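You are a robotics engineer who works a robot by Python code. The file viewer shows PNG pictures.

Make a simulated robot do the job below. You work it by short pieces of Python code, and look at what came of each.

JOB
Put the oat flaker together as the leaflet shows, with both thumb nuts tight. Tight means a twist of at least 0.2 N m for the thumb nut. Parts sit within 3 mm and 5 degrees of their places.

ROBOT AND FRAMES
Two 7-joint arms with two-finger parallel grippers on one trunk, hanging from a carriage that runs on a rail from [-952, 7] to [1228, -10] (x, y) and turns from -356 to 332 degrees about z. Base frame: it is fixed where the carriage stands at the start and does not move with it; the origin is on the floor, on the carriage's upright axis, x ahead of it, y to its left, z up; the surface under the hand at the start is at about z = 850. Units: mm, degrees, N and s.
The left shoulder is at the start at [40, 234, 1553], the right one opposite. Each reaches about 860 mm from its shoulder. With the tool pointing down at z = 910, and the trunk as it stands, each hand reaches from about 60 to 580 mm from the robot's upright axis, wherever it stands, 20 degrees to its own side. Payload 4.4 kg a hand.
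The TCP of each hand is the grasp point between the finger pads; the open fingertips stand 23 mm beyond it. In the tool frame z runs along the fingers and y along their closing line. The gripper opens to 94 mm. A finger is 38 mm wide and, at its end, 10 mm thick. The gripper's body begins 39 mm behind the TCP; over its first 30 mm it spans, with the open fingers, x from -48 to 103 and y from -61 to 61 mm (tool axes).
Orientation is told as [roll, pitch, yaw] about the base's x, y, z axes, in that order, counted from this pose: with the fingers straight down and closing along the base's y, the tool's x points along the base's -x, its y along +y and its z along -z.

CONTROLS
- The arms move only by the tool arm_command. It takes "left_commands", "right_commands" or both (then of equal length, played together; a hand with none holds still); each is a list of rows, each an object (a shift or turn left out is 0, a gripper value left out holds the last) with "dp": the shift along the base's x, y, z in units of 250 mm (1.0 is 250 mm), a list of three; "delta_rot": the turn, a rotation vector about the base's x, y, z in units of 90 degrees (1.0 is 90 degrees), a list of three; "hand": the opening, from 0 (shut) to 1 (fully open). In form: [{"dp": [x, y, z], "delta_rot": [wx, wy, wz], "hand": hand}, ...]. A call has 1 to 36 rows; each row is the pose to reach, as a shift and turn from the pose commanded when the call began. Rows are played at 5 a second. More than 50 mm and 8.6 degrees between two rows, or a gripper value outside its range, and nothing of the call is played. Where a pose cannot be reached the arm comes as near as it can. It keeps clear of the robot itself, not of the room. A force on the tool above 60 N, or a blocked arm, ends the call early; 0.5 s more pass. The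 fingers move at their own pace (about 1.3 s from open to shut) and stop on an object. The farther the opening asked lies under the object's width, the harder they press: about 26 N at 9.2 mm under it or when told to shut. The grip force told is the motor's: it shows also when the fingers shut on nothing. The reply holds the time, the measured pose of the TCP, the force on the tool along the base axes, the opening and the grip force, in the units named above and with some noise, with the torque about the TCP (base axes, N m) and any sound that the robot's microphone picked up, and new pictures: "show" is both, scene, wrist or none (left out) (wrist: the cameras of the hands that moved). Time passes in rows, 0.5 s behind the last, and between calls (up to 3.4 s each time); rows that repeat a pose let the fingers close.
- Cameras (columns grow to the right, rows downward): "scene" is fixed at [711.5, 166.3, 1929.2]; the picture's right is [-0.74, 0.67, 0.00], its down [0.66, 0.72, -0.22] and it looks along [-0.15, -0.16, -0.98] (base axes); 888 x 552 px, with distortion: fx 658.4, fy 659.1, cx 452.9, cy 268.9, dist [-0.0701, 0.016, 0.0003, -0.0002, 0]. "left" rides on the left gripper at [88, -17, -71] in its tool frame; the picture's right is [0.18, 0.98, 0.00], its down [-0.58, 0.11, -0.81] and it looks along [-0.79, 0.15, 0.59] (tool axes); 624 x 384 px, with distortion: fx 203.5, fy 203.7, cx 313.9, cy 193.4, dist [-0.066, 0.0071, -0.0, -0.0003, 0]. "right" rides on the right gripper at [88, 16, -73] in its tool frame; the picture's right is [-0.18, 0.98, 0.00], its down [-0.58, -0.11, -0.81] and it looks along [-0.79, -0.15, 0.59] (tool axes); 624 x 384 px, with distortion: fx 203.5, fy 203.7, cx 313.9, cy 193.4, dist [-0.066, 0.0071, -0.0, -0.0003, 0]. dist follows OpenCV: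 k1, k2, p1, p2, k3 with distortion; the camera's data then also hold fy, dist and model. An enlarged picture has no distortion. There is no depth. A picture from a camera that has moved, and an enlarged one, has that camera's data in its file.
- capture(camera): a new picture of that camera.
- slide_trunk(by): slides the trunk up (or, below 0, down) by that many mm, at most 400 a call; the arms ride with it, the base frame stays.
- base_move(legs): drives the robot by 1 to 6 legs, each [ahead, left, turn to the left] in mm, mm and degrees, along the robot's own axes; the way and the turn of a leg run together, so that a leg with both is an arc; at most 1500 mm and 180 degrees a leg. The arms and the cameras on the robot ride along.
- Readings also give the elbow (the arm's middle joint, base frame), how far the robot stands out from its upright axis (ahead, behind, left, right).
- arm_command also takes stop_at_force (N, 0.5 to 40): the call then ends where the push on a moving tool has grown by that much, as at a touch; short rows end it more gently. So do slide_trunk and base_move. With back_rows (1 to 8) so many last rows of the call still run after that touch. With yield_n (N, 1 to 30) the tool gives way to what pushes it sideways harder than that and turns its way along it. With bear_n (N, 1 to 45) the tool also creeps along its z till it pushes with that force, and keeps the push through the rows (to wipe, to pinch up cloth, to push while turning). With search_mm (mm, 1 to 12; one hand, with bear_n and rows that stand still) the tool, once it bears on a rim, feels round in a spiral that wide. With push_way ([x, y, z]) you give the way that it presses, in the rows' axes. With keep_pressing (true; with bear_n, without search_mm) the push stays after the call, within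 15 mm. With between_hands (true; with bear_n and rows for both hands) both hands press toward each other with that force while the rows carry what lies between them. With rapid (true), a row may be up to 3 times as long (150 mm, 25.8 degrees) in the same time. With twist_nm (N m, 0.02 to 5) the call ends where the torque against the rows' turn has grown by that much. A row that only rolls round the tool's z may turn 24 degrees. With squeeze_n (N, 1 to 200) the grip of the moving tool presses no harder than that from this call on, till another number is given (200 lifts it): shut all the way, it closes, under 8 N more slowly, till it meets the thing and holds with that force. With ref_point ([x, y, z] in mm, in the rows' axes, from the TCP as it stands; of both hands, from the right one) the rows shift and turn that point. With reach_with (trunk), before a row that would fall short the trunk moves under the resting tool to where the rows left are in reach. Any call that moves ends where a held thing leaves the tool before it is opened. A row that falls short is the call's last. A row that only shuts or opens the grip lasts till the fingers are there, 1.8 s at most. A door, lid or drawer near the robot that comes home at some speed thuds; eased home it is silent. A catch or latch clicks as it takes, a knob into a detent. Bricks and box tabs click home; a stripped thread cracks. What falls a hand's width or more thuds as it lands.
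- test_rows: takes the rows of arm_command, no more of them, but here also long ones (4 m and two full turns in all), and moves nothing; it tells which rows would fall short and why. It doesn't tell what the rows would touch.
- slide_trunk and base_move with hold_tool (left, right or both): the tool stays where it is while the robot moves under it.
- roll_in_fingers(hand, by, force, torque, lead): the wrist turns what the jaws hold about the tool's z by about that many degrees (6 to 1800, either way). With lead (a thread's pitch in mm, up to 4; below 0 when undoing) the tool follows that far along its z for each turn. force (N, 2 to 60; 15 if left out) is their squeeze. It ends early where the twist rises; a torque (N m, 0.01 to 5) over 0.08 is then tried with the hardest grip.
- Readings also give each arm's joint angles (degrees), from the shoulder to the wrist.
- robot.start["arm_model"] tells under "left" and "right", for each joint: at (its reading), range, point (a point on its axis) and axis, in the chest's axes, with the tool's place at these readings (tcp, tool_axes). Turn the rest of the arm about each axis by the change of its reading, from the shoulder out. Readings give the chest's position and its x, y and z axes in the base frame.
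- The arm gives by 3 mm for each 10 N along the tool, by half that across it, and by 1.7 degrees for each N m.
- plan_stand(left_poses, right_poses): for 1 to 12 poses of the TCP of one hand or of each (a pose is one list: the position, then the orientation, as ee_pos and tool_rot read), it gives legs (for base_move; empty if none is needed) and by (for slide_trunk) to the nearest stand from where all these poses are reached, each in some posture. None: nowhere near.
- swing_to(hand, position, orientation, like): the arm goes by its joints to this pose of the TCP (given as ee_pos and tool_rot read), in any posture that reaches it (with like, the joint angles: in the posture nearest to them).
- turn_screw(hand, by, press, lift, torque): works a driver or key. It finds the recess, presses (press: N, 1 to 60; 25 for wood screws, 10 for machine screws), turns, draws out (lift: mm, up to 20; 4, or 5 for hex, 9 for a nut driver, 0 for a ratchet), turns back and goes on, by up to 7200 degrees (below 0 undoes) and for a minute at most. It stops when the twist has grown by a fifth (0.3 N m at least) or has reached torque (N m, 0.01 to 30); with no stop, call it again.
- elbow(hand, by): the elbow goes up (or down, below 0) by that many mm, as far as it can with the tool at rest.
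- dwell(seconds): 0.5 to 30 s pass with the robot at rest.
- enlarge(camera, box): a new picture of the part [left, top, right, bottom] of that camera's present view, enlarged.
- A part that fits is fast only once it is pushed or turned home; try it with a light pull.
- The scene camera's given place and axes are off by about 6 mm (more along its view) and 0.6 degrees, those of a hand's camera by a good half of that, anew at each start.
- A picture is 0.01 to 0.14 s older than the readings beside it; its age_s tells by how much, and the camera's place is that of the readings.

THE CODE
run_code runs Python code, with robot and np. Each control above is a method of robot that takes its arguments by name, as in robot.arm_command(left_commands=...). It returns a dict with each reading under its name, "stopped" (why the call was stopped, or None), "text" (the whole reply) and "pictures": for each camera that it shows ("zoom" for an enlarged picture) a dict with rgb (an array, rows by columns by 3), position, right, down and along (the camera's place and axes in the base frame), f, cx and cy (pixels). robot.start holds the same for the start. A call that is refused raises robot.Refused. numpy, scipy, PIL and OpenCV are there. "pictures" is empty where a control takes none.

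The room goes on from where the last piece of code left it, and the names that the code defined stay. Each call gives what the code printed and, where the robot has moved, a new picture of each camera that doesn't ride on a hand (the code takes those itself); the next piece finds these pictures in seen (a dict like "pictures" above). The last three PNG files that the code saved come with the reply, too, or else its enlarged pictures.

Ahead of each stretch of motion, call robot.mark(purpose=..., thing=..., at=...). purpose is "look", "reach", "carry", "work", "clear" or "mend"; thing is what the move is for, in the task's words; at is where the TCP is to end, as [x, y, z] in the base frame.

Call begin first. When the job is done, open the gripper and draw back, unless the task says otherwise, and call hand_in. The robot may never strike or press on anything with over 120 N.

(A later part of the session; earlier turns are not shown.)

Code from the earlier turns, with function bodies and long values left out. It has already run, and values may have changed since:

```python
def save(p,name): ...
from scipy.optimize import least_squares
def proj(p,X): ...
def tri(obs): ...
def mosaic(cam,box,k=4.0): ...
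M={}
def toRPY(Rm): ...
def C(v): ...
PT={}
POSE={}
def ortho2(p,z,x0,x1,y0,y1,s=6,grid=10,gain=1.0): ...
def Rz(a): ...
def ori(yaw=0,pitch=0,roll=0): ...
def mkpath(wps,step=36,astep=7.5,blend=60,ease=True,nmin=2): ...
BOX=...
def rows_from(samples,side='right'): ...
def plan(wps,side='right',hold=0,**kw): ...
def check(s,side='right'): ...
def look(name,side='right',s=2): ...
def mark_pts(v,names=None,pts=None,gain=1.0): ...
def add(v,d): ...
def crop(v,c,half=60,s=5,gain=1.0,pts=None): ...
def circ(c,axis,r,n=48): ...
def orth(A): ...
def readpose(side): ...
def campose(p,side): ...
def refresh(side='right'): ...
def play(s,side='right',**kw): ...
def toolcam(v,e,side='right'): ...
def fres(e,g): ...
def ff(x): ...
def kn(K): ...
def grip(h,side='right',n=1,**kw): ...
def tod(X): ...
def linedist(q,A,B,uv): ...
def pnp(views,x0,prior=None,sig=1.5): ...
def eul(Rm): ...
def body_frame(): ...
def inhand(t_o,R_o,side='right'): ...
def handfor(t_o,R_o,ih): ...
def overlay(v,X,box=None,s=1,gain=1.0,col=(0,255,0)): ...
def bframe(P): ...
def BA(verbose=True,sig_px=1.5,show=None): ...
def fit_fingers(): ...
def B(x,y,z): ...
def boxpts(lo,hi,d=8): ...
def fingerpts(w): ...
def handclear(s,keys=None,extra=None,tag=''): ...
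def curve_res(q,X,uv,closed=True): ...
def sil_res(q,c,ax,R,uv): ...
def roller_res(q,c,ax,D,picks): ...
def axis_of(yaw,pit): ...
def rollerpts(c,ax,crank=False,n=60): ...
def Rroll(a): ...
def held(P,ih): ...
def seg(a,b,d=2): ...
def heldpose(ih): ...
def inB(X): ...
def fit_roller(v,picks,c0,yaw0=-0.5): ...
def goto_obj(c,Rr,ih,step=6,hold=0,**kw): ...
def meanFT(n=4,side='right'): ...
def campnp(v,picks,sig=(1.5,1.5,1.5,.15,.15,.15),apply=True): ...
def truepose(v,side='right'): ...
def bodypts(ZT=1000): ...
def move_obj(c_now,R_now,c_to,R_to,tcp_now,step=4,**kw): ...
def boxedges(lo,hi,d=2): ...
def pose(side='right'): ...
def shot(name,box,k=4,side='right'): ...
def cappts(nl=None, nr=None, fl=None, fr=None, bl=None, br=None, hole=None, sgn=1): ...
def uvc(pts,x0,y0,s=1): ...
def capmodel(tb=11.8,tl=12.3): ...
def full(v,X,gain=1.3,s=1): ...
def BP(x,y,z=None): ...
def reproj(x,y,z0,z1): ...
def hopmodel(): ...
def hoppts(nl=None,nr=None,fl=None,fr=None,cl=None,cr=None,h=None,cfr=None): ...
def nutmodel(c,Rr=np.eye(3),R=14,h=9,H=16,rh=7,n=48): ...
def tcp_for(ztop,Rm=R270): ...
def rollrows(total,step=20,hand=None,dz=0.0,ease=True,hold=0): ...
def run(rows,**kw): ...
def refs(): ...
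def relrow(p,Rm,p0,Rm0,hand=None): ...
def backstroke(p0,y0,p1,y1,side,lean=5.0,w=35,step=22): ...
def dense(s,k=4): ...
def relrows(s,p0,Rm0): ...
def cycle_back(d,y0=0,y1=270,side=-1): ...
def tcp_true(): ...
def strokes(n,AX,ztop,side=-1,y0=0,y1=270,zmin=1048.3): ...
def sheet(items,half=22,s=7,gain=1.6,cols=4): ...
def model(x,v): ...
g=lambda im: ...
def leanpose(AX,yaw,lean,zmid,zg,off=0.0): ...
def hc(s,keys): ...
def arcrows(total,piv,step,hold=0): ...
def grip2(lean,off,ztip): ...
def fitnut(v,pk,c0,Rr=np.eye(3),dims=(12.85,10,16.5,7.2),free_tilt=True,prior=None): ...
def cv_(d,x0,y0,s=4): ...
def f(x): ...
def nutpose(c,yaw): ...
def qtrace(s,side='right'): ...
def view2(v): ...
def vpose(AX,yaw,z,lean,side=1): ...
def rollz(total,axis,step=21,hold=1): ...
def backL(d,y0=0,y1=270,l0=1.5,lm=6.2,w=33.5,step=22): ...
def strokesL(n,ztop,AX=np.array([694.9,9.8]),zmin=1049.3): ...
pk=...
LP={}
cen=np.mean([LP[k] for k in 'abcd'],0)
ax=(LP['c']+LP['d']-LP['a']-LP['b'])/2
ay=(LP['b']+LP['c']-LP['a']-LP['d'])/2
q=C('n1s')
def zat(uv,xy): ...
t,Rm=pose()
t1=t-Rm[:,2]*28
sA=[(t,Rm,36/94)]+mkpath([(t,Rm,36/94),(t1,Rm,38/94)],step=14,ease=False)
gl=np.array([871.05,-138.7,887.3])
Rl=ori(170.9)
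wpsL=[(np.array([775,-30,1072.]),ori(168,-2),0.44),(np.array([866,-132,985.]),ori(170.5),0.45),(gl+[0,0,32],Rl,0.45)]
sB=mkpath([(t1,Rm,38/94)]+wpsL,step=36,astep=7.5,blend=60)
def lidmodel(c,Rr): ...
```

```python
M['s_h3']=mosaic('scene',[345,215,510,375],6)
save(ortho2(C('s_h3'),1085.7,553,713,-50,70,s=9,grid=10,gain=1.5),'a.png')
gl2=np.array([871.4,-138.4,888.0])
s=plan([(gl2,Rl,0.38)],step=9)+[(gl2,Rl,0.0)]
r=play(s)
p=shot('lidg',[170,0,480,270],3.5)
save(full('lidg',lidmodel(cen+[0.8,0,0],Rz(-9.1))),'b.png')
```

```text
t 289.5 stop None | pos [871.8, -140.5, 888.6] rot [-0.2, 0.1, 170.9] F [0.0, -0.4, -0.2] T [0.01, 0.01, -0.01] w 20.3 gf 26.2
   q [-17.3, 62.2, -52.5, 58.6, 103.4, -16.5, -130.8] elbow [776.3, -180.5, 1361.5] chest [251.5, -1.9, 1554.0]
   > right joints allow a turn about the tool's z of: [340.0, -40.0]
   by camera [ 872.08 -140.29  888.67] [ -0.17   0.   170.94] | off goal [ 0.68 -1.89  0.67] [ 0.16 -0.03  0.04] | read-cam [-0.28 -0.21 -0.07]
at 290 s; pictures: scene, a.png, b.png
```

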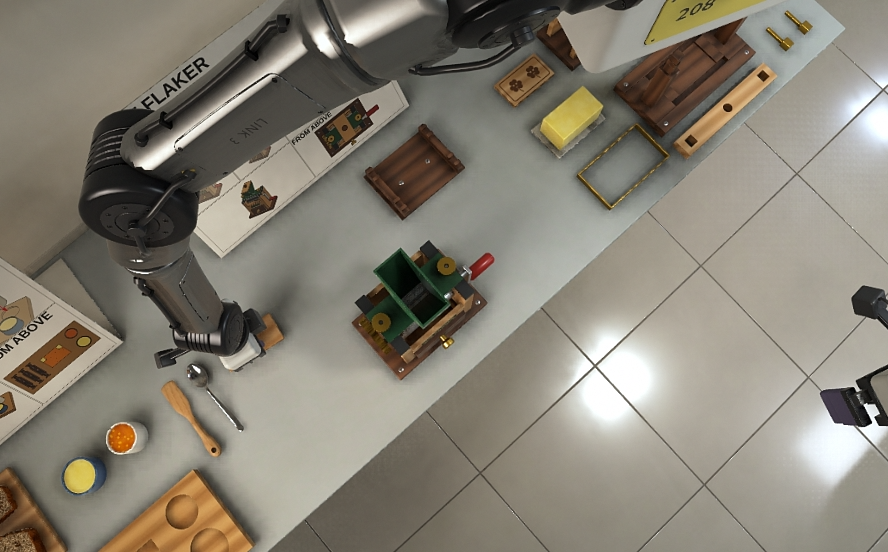

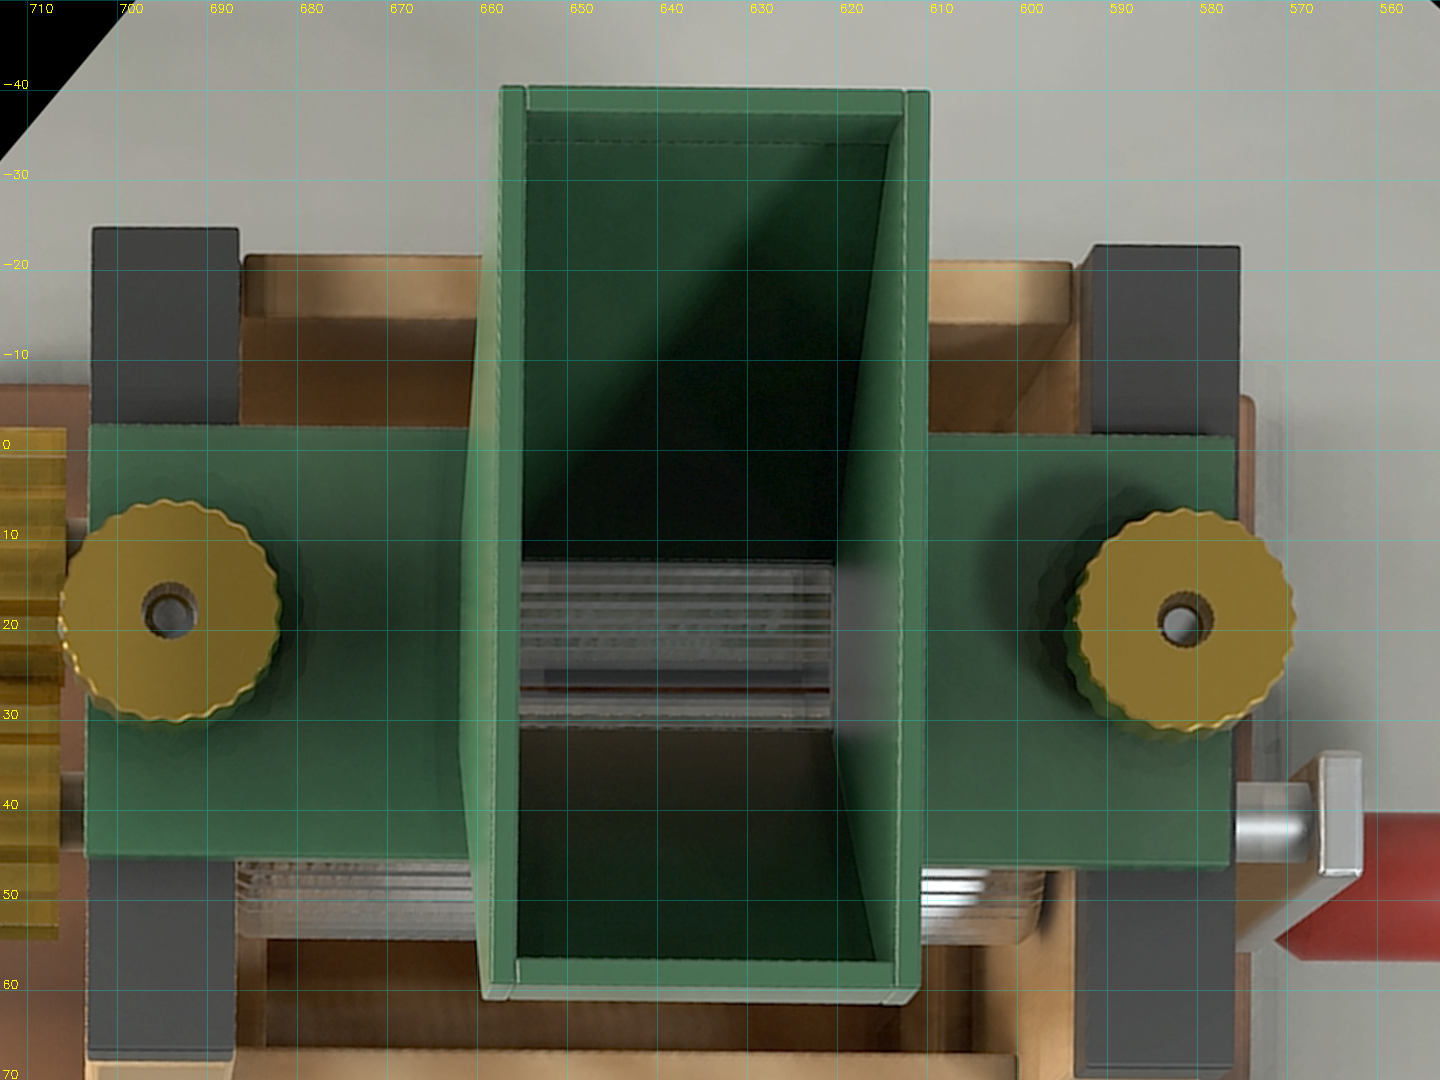

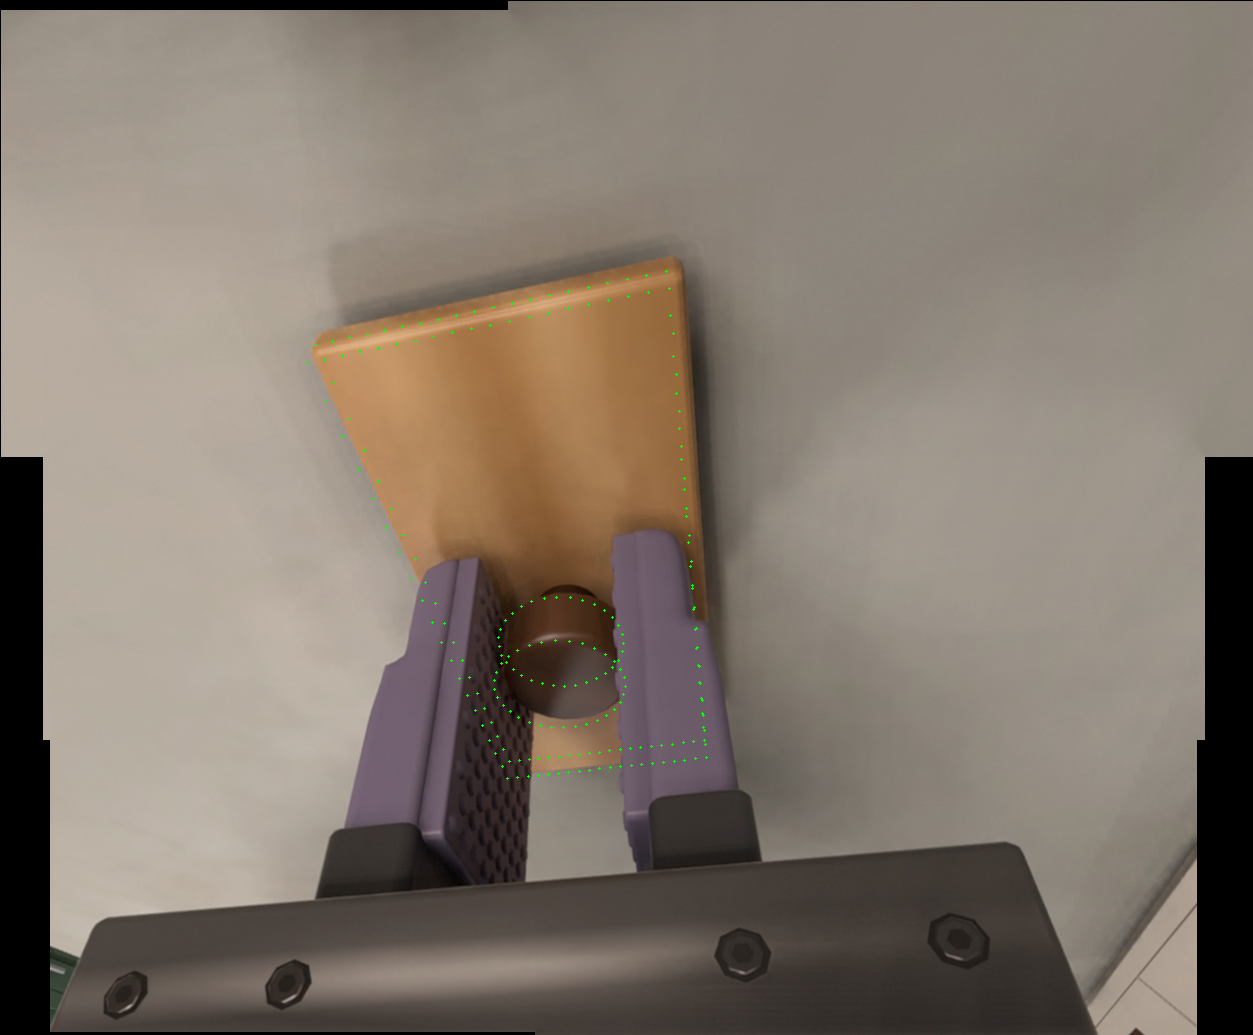

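```python
q=C('lidg'); t,Rm=POSE['lidg']
def seg(c,Rr,a,b): return np.array(c)+np.linspace(a,b,30)@Rr.T
def f(x):
    c=x[:3]; Rr=Rz(x[3]); L,W=50.1,24.2; r=[]
    r+=list(proj(q,c+Rr@[L,W,0])[0]-(311,354)); r+=list(proj(q,c+Rr@[L,-W,0])[0]-(686,278))
    r.append(curve_res(q,seg(c,Rr,[L,W,0],[-L,W,0]),(417,578),False)); r.append(curve_res(q,seg(c,Rr,[L,-W,0],[-L,-W,0]),(708,615),False))
    for u in((533,772),(618,765)): r.append(curve_res(q,seg(c,Rr,[-L,W,0],[-L,-W,0]),u,False))
    r.append((x[2]-861.0)/0.5)
    return np.array(r)
s_=least_squares(f,[872,-140,861,-9.1]); print(s_.x,s_.fun.round(1))
LT=Rm.T@(s_.x[:3]-t); LR=Rm.T@Rz(s_.x[3]); print(LT)
HC=np.array([634.2,9.65,1090.7]); HY=-90.63
def lidhand(c,yaw=HY):
    R_=Rz(yaw)@LR.T; return np.array(c)-R_@LT,R_
lx=lidmodel(LT,LR); lx=np.vstack([lx,LT+np.array([[a,b,-10] for a in(-46,0,46) for b in(-20,20)])@LR.T])
hv,Rh=lidhand(HC+[0,0,10]); print(hv,toRPY(Rh))
wpsC=[(t+[0,0,70],Rm,0),(np.array([800,-85,1110.]),ori(145),0),(np.array([680,-12,1160.]),ori(102),0),(hv+[0,0,18],Rh,0),(hv,Rh,0)]
s=plan(wpsC,step=36,astep=7.5,blend=60)
BOX.pop('lid');BOX.pop('knob')
handclear(s,extra=lx); check(s); qtrace(s)
```

```text
[ 872.5  -140.48  861.53   -9.18] [ 2.  -0.4 -1.2 -1.3  1.4 -2.6 -2.7 -0.9  1.1]
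[ 0.44  0.2  27.13]
[ 634.32   10.09 1127.83] [-0.17  0.   89.49]
 13table 39table 73table 104table 100gears 87gears 82capL 77capL 68hoppe 50hoppe 37hoppe 30hoppe 31hoppe 33hoppe 27hoppe 15hoppe 5hoppe
17 rows; every row is in reach
  sim err 0.0 q [-10.  84. -59. 139.  25. -58.  55.] elb [ 838. -154. 1486.] clr 148 gears
[-18, 65, -54, 62, 102, -15, -128] 0.0; [-19, 70, -57, 69, 99, -12, -119] 0.0; [-17, 77, -63, 78, 87, -9, -101] 0.0; [-20, 83, -62, 87, 64, -9, -71] 0.0; [-28, 87, -54, 95, 45, -11, -45] 0.0; [-32, 93, -52, 103, 30, -12, -21] 0.0; [-29, 97, -55, 110, 21, -15, -5] 0.0; [-25, 100, -59, 116, 19, -18, 4] 0.0; [-22, 102, -60, 121, 20, -21, 11] 0.0; [-19, 102, -61, 125, 21, -26, 18] 0.0; [-17, 101, -61, 129, 23, -31, 25] 0.0; [-15, 100, -61, 133, 24, -36, 31] 0.0; [-13, 99, -61, 137, 25, -41, 38] 0.0; [-11, 96, -60, 140, 26, -47, 45] 0.0; [-10, 90, -59, 141, 26, -55, 52] 0.0; [-10, 85, -59, 141, 25, -58, 55] 0.0; [-10, 84, -59, 139, 25, -58, 55] 0.0;
at 290 s; pictures: scene
```

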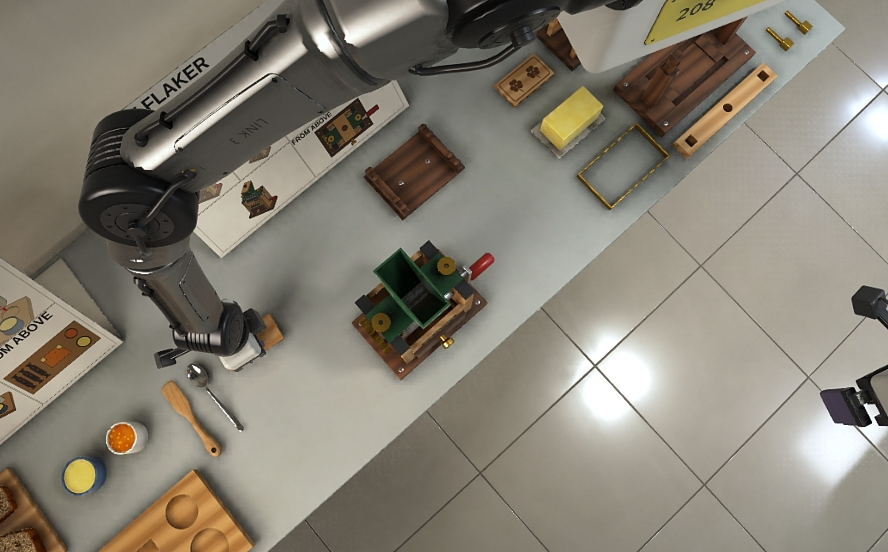

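```python
hv,Rh=lidhand(HC+[0,0,11])
wpsC=[(t+[0,0,70],Rm,0),(np.array([800,-85,1110.]),ori(145),0),(np.array([680,-12,1160.]),ori(102),0),(hv+[0,0,18],Rh,0),(hv,Rh,0)]
robot.mark(purpose='carry',thing='lid',at=lidhand(HC)[0].tolist())
r=play(plan(wpsC,step=34,astep=7.5,blend=60))
p=shot('lidh',[170,0,480,270],3.5)
t,Rm=pose(); lc=t+Rm@LT; print('lid top centre',lc)
PT.update(tLb=np.array([657.5,-40.5,1085.7]),tRb=np.array([609.8,-39.9,1085.7]),tLf=np.array([658.6,59.1,1085.7]),tRf=np.array([610.9,59.9,1085.7]))
save(full('lidh',np.vstack([lidmodel(lc,Rm@LR)]+refs())),'b.png')
M['s_l1']=mosaic('scene',[345,215,510,375],6)
save(ortho2(C('s_l1'),lc[2],590,680,-50,75,s=9,grid=10,gain=1.4),'a.png')
```

```text
t 294.2 stop None | pos [634.2, 12.0, 1128.5] rot [-0.3, 0.0, 89.6] F [1.0, -0.3, 0.6] T [0.03, 0.01, -0.02] w 20.3 gf 26.0
   q [-11.7, 83.6, -56.6, 139.2, 25.3, -59.0, 54.0] elbow [836.6, -154.4, 1483.1] chest [251.5, -1.9, 1554.0]
   > right joints allow a turn about the tool's z of: [120.0, -230.0]
   by camera [ 634.71   10.39 1128.88] [-0.38  0.07 89.6 ] | off goal [0.39 0.29 0.05] [-0.07 -0.21  0.11] | read-cam [-0.51  1.61 -0.38]
lid top centre [ 634.69    9.91 1101.75]
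at 294 s; pictures: scene, b.png, a.png
```

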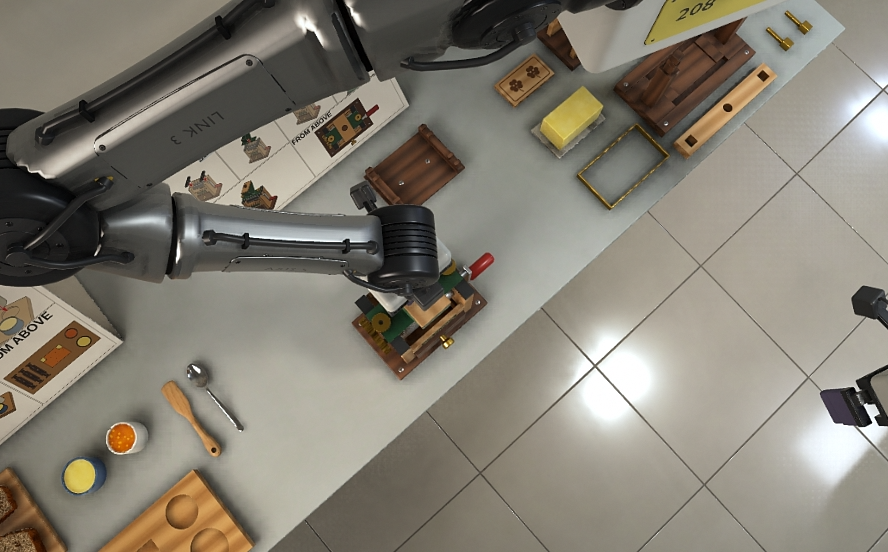

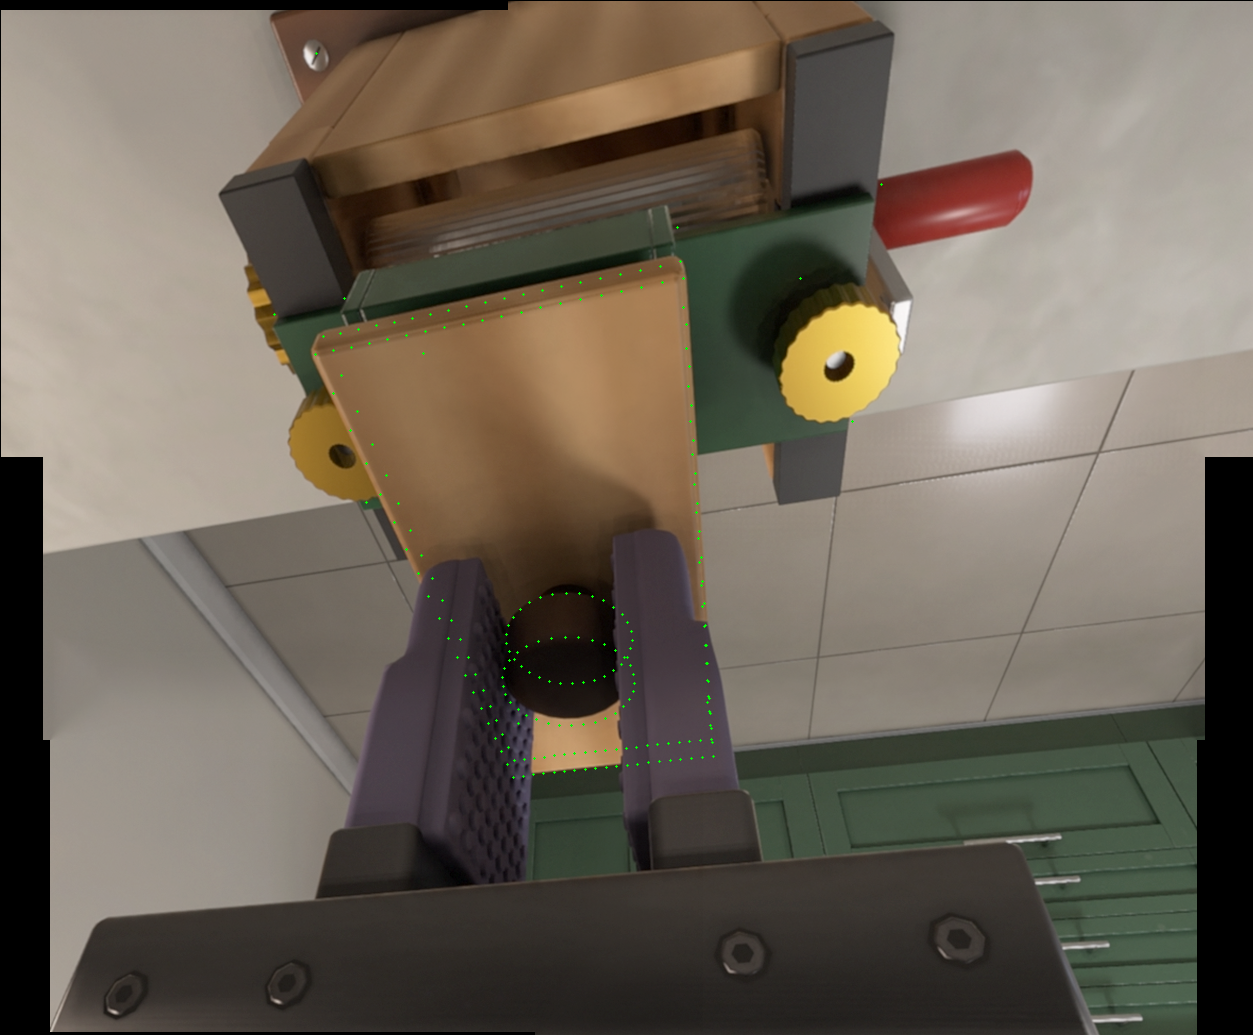

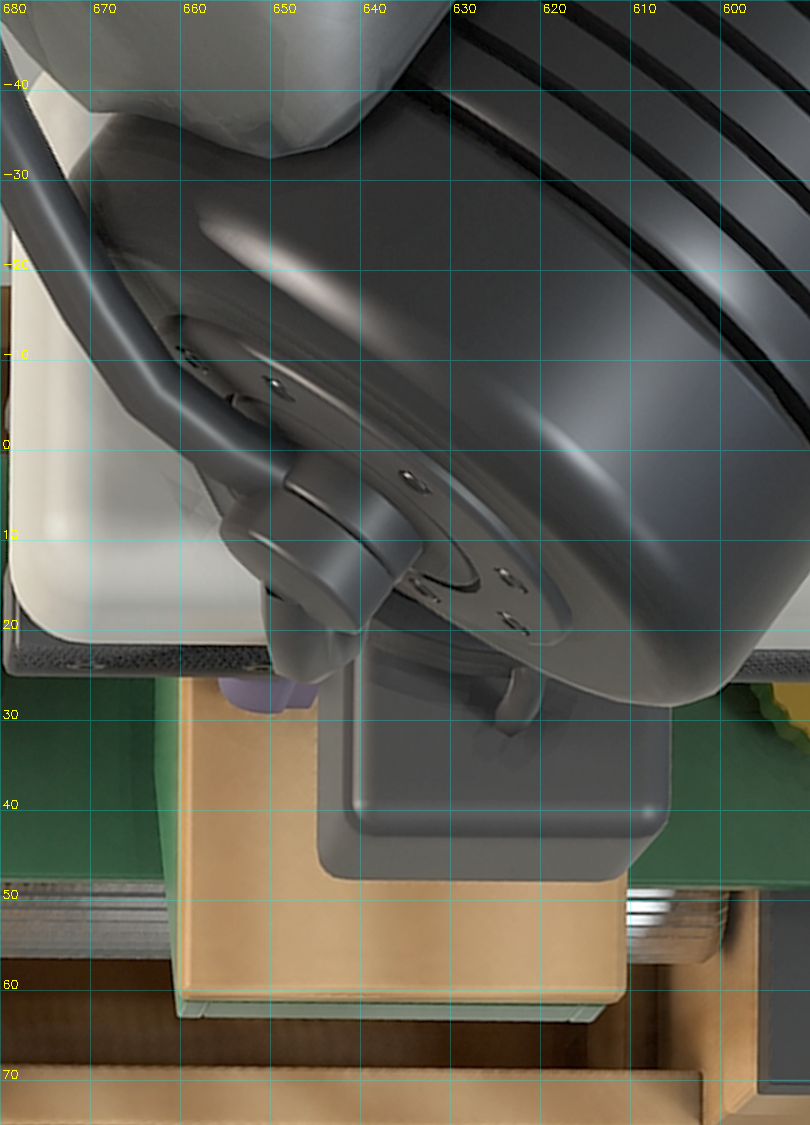

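```python
t,Rm=pose(); d=np.array([-0.35,-0.9,0])
Rc=Rz(-0.15)@Rm
s=[(t+d*min(1,z/4)+[0,0,-z],Rc,0.0) for z in (2,4,5.6,7,8.4,9.8,11,12.2,13.4,14.4)]
r=play(s,stop_at_force=3.5)
p=shot('lidi',[170,0,480,270],3.5)
t,Rm=pose(); lc=t+Rm@LT; print('lid top centre',lc)
save(full('lidi',np.vstack([lidmodel(lc,Rm@LR)]+refs())),'b.png')
M['s_l2']=mosaic('scene',[345,215,510,375],6)
save(ortho2(C('s_l2'),lc[2],590,680,20,75,s=14,grid=10,gain=1.4),'a.png')
```

```text
t 295.7 stop stopped in row 5 (right hand): the force on the tool changed by as much as was asked; the commanded pose now lies on the row's line, as far along as the tool got | pos [632.7, 9.8, 1123.5] rot [-0.4, 0.0, 89.6] F [0.7, 0.3, 0.0] T [-0.02, -0.02, -0.02] w 20.3 gf 26.3
   q [-11.9, 82.9, -56.8, 138.7, 24.7, -59.1, 54.0] elbow [832.5, -157.6, 1478.2] chest [251.5, -1.9, 1553.9]
   > right joints allow a turn about the tool's z of: [120.0, -230.0]
   > stopped in row 5 (right hand): the force on the tool changed by as much as was asked; the commanded pose now lies on the row's line, as far along as the tool got
   by camera [ 632.99    9.54 1124.69] [-0.4   0.06 89.56] | off goal [-1.37  0.05 10.21] [ 0.01 -0.03  0.11] | read-cam [-0.29  0.26 -1.19]
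lid top centre [ 632.98    9.07 1097.56]
at 296 s; pictures: scene, b.png, a.png
```

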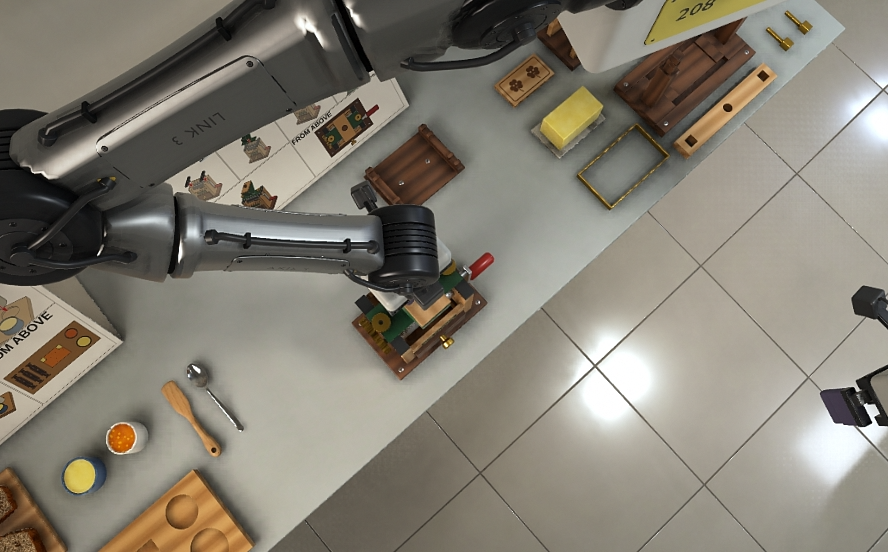

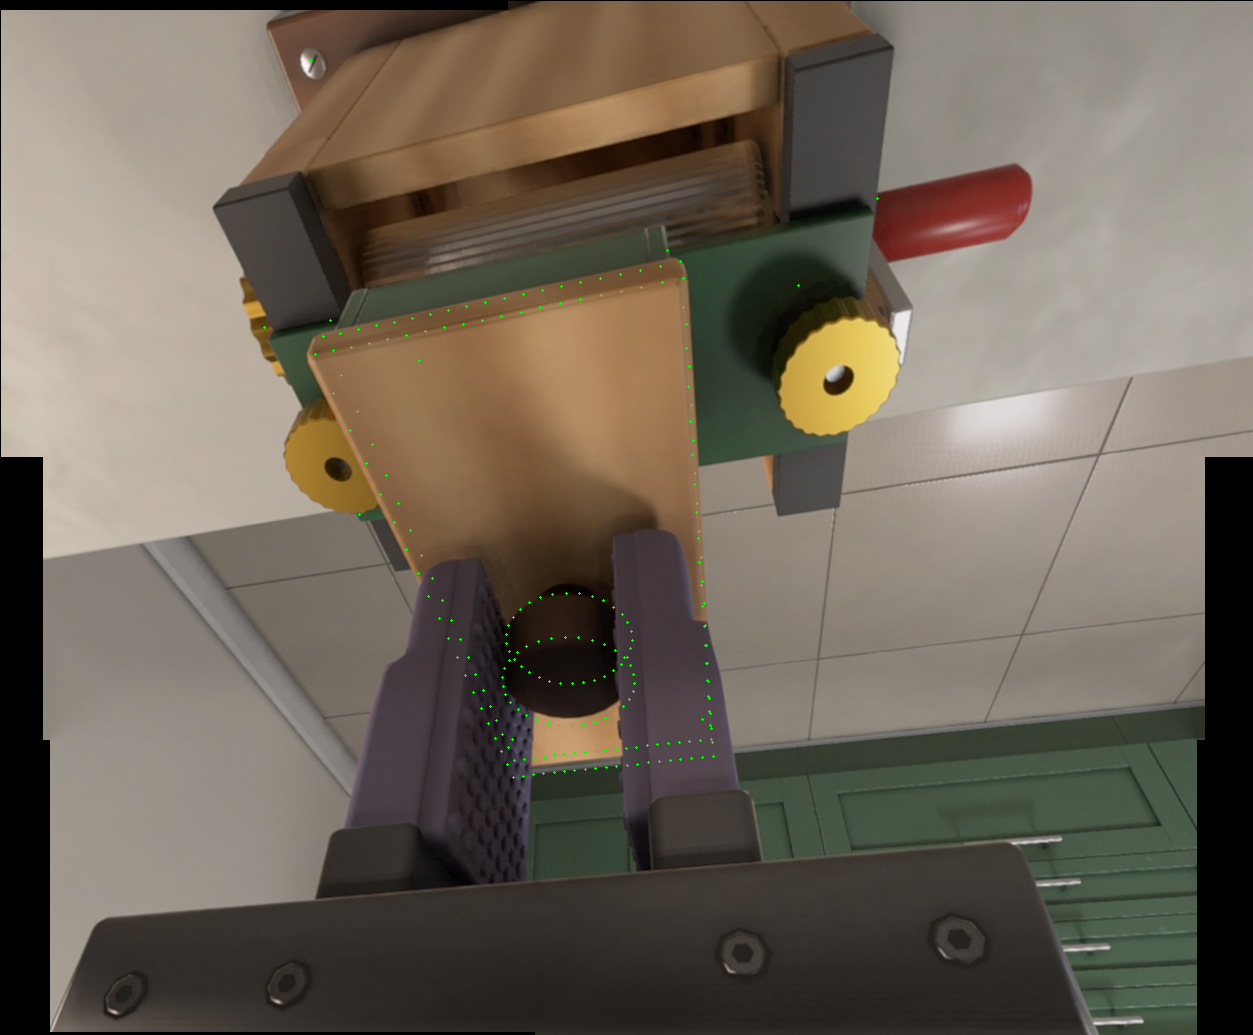

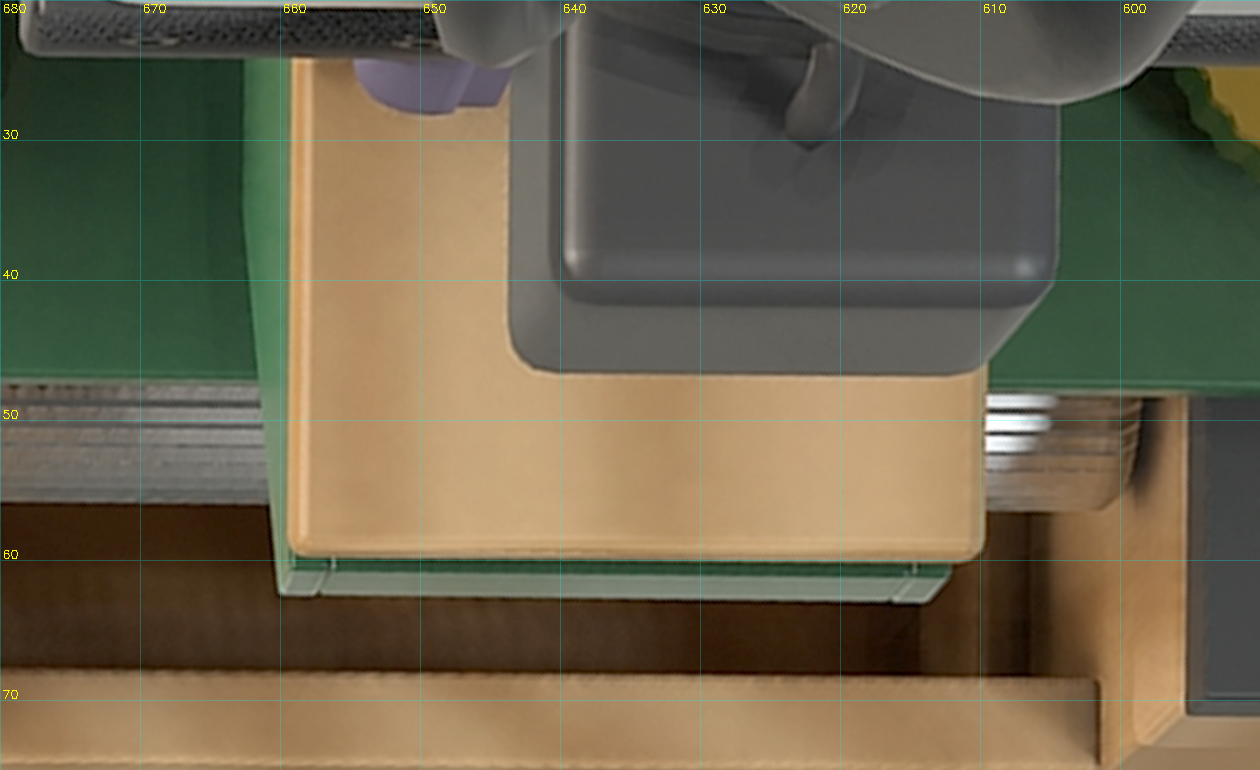

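```python
t,Rm=pose(); d=np.array([0.55,0.7,0])
s=[(t+d+[0,0,0.2],Rm,0.0)]+[(t+d+[0,0,-z],Rm,0.0) for z in (0.6,1.6,2.8,4,5.2,6.4,7.6,8.8,10)]
r=play(s,stop_at_force=4)
p=shot('lidj',[170,0,480,270],3.5)
t,Rm=pose(); lc=t+Rm@LT; print('lid top centre',lc)
save(full('lidj',np.vstack([lidmodel(lc,Rm@LR)]+refs())),'b.png')
M['s_l3']=mosaic('scene',[345,215,510,375],6)
save(ortho2(C('s_l3'),lc[2],590,680,20,75,s=14,grid=10,gain=1.4),'a.png')
```

```text
t 297.8 stop stopped in row 5 (right hand): the force on the tool changed by as much as was asked; the commanded pose now lies on the row's line, as far along as the tool got | pos [632.7, 9.9, 1123.0] rot [-0.4, -0.1, 89.6] F [1.8, 1.8, 0.1] T [0.02, -0.04, -0.02] w 20.3 gf 26.4
   q [-11.9, 82.9, -56.8, 138.7, 24.6, -59.1, 54.1] elbow [835.1, -157.6, 1479.6] chest [251.6, -1.8, 1553.9]
   > right joints allow a turn about the tool's z of: [120.0, -230.0]
   > stopped in row 5 (right hand): the force on the tool changed by as much as was asked; the commanded pose now lies on the row's line, as far along as the tool got
   by camera [ 632.96    9.68 1124.26] [-0.45 -0.03 89.55] | off goal [-0.58 -0.56  9.57] [ 0.09 -0.04 -0.01] | read-cam [-0.26  0.22 -1.26]
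lid top centre [ 632.97    9.25 1097.13]
at 298 s; pictures: scene, b.png, a.png
```

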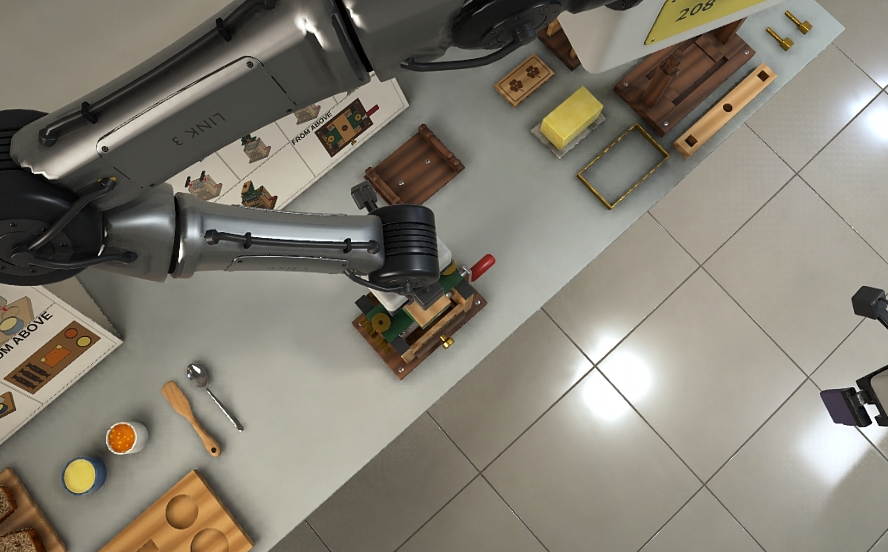

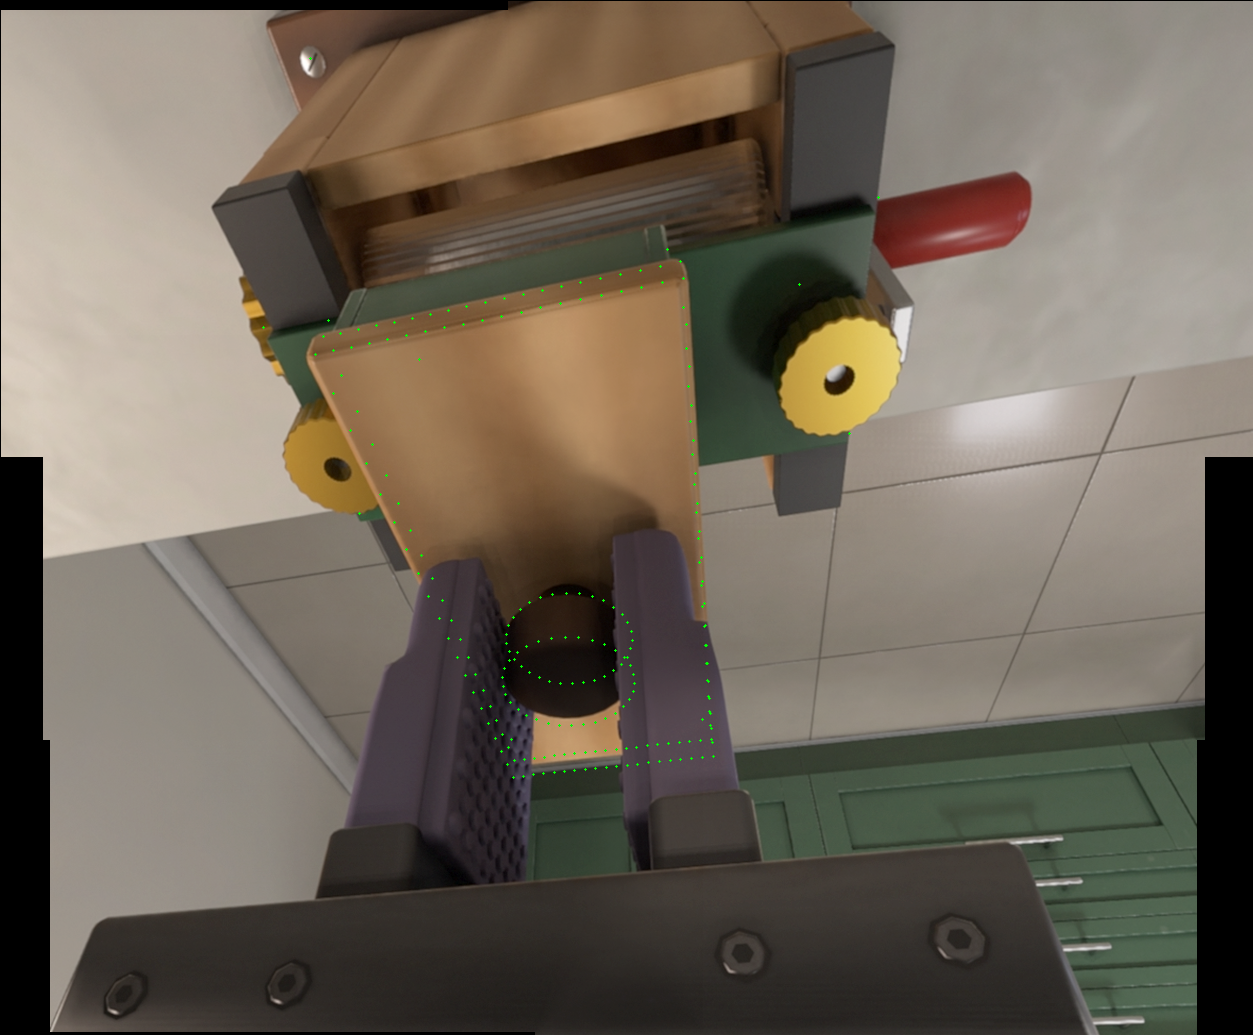

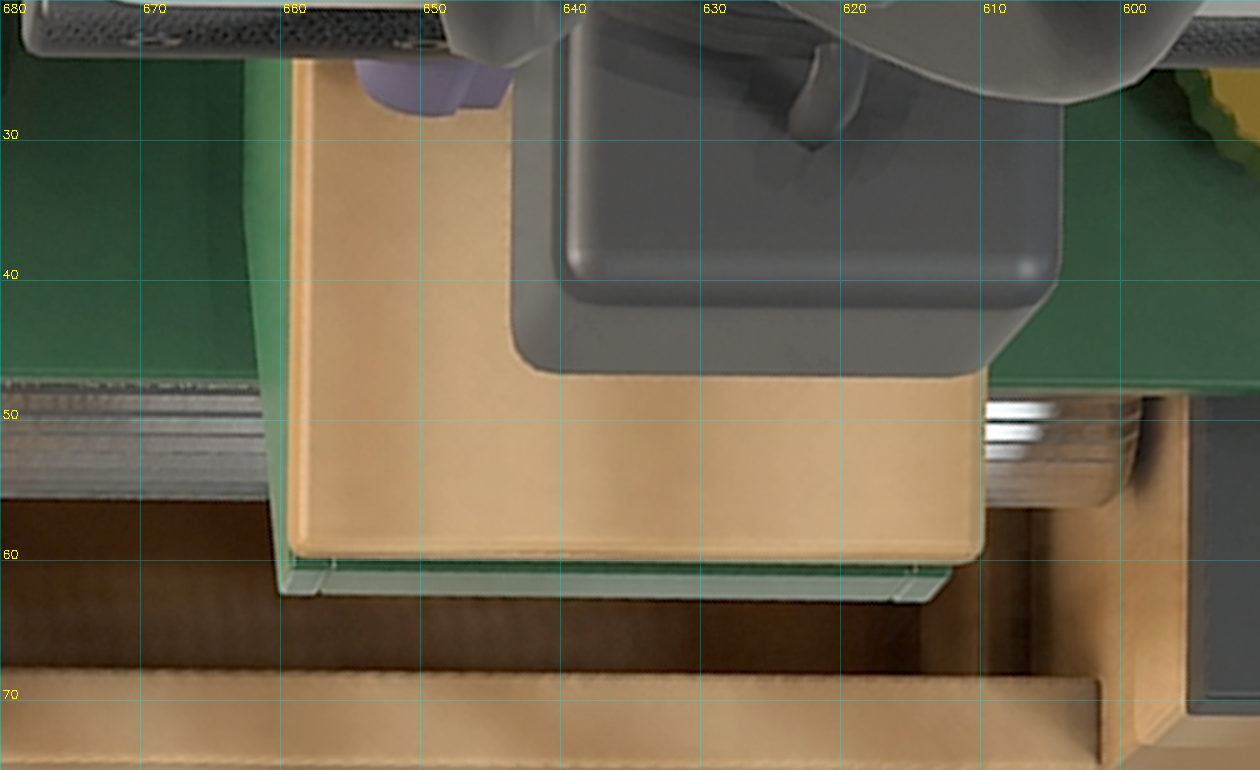

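```python
t,Rm=pose(); d=np.array([1.1,0.9,0])
s=[(t+d+[0,0,0.3],Rm,0.0)]+[(t+d+[0,0,-z],Rm,0.0) for z in (0.2,1.0,2.0,3.2,4.4,5.6,6.8,8,9.2)]
r=play(s,stop_at_force=4.5)
p=shot('lidk',[170,0,480,270],3.5)
t,Rm=pose(); lc=t+Rm@LT; print('lid top centre',lc)
save(full('lidk',np.vstack([lidmodel(lc,Rm@LR)]+refs())),'b.png')
M['s_l4']=mosaic('scene',[345,215,510,375],6)
save(ortho2(C('s_l4'),lc[2],590,680,20,75,s=14,grid=10,gain=1.4),'a.png')
```

```text
t 300.0 stop stopped in row 7 (right hand): the force on the tool changed by as much as was asked; the commanded pose now lies on the row's line, as far along as the tool got | pos [633.9, 12.1, 1121.8] rot [-0.4, 0.2, 89.7] F [0.1, 0.2, 0.0] T [0.04, -0.01, 0.0] w 20.3 gf 25.9
   q [-11.8, 82.6, -56.7, 138.1, 24.9, -58.8, 53.6] elbow [834.3, -158.2, 1478.1] chest [251.4, -2.0, 1553.9]
   > right joints allow a turn about the tool's z of: [120.0, -230.0]
   > stopped in row 7 (right hand): the force on the tool changed by as much as was asked; the commanded pose now lies on the row's line, as far along as the tool got
   by camera [ 634.14   10.85 1121.9 ] [-0.4   0.09 89.68] | off goal [0.08 0.27 6.84] [-0.12  0.05  0.12] | read-cam [-0.24  1.25 -0.1 ]
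lid top centre [ 634.13   10.36 1094.76]
at 300 s; pictures: scene, b.png, a.png
```

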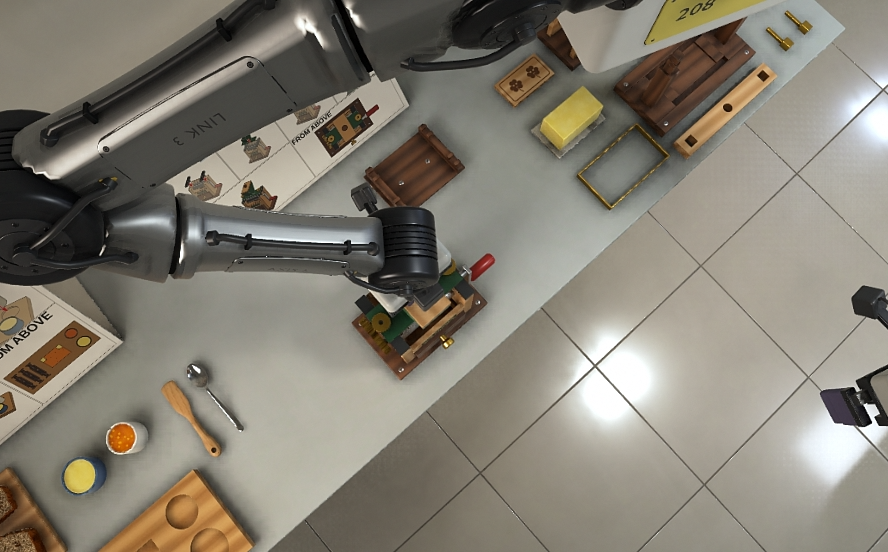

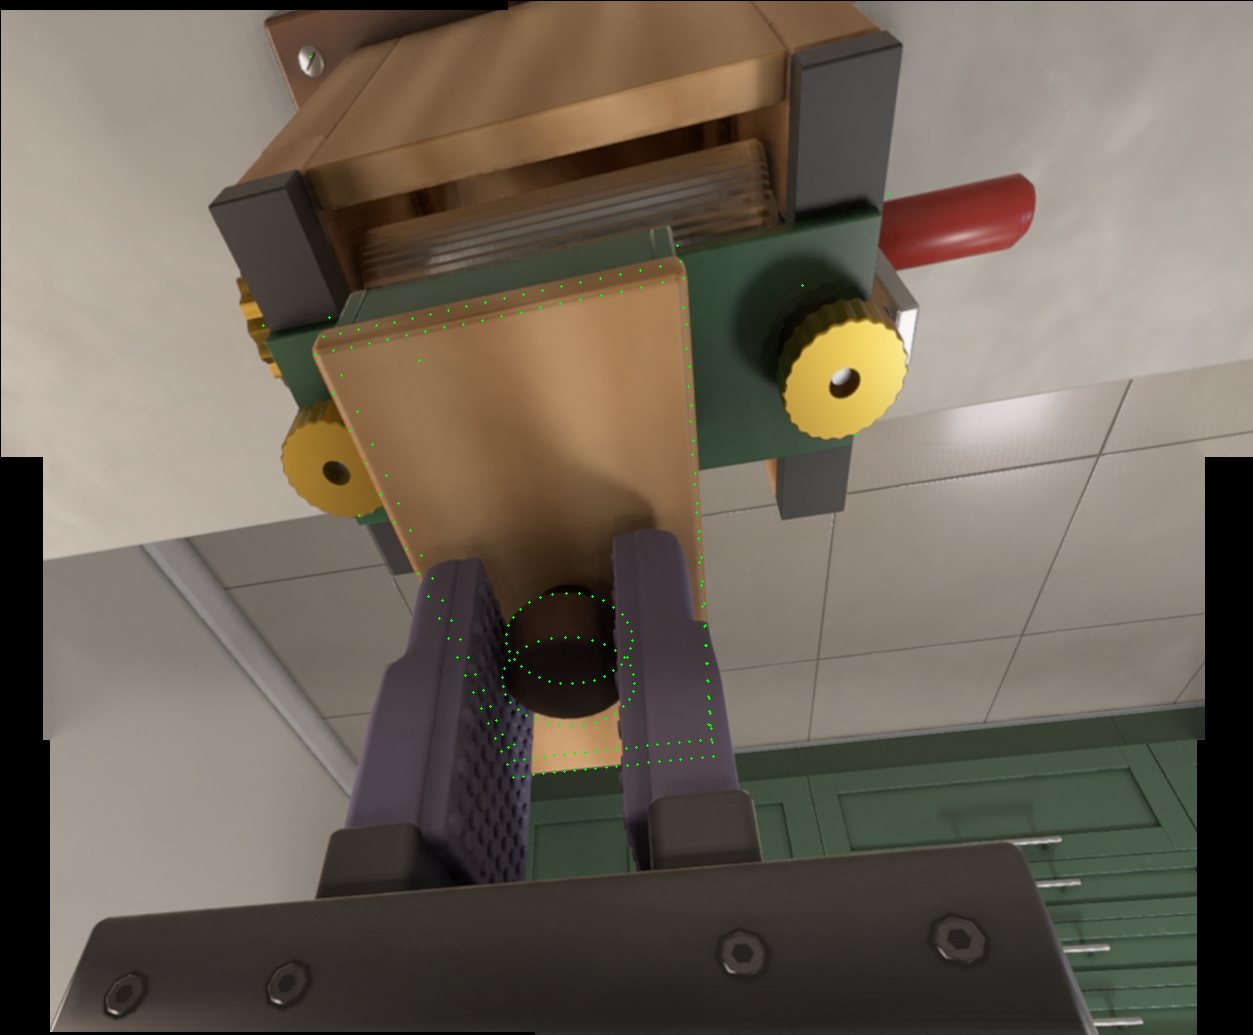

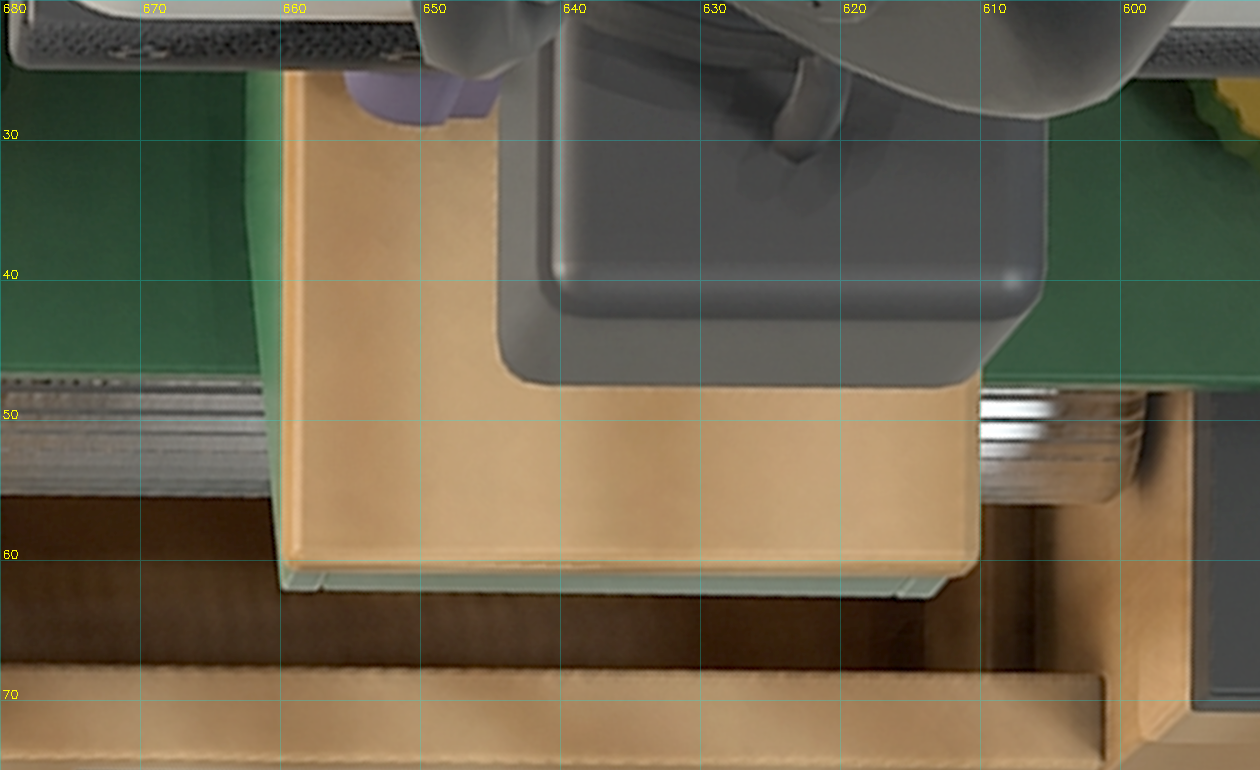

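```python
robot.mark(purpose='work',thing='lid',at=[634.2,10.2,1119.0])
rows=[{'dp':[0,y/250,0],'delta_rot':[0,0,0]} for y in (-0.4,-0.8,-1.0,-1.0,-0.8,-0.7,-0.7,-0.7)]
r=run(rows,bear_n=5)
p=shot('lidl',[170,0,480,270],3.5)
t,Rm=pose(); lc=t+Rm@LT; print('lid top centre',lc)
save(full('lidl',np.vstack([lidmodel(lc,Rm@LR)]+refs())),'b.png')
M['s_l5']=mosaic('scene',[345,215,510,375],6)
save(ortho2(C('s_l5'),lc[2],590,680,20,75,s=14,grid=10,gain=1.4),'a.png')
```

```text
t 302.1 stop None | pos [633.6, 12.0, 1121.8] rot [-0.4, 0.2, 89.7] F [-0.5, -0.3, 3.2] T [-0.01, 0.03, -0.03] w 20.3 gf 26.2
   q [-11.9, 82.6, -56.7, 138.1, 24.8, -58.8, 53.6] elbow [836.2, -157.6, 1478.0] chest [251.5, -2.0, 1553.9]
   > left_mean force: [-0.03, -0.48, -0.36]
   > right_mean force: [0.26, -0.24, 5.22]
   > right joints allow a turn about the tool's z of: [120.0, -230.0]
   pose [ 633.85   10.75 1121.9 ] [-0.4   0.09 89.67]
lid top centre [ 633.84   10.26 1094.77]
at 302 s; pictures: scene, b.png, a.png
```

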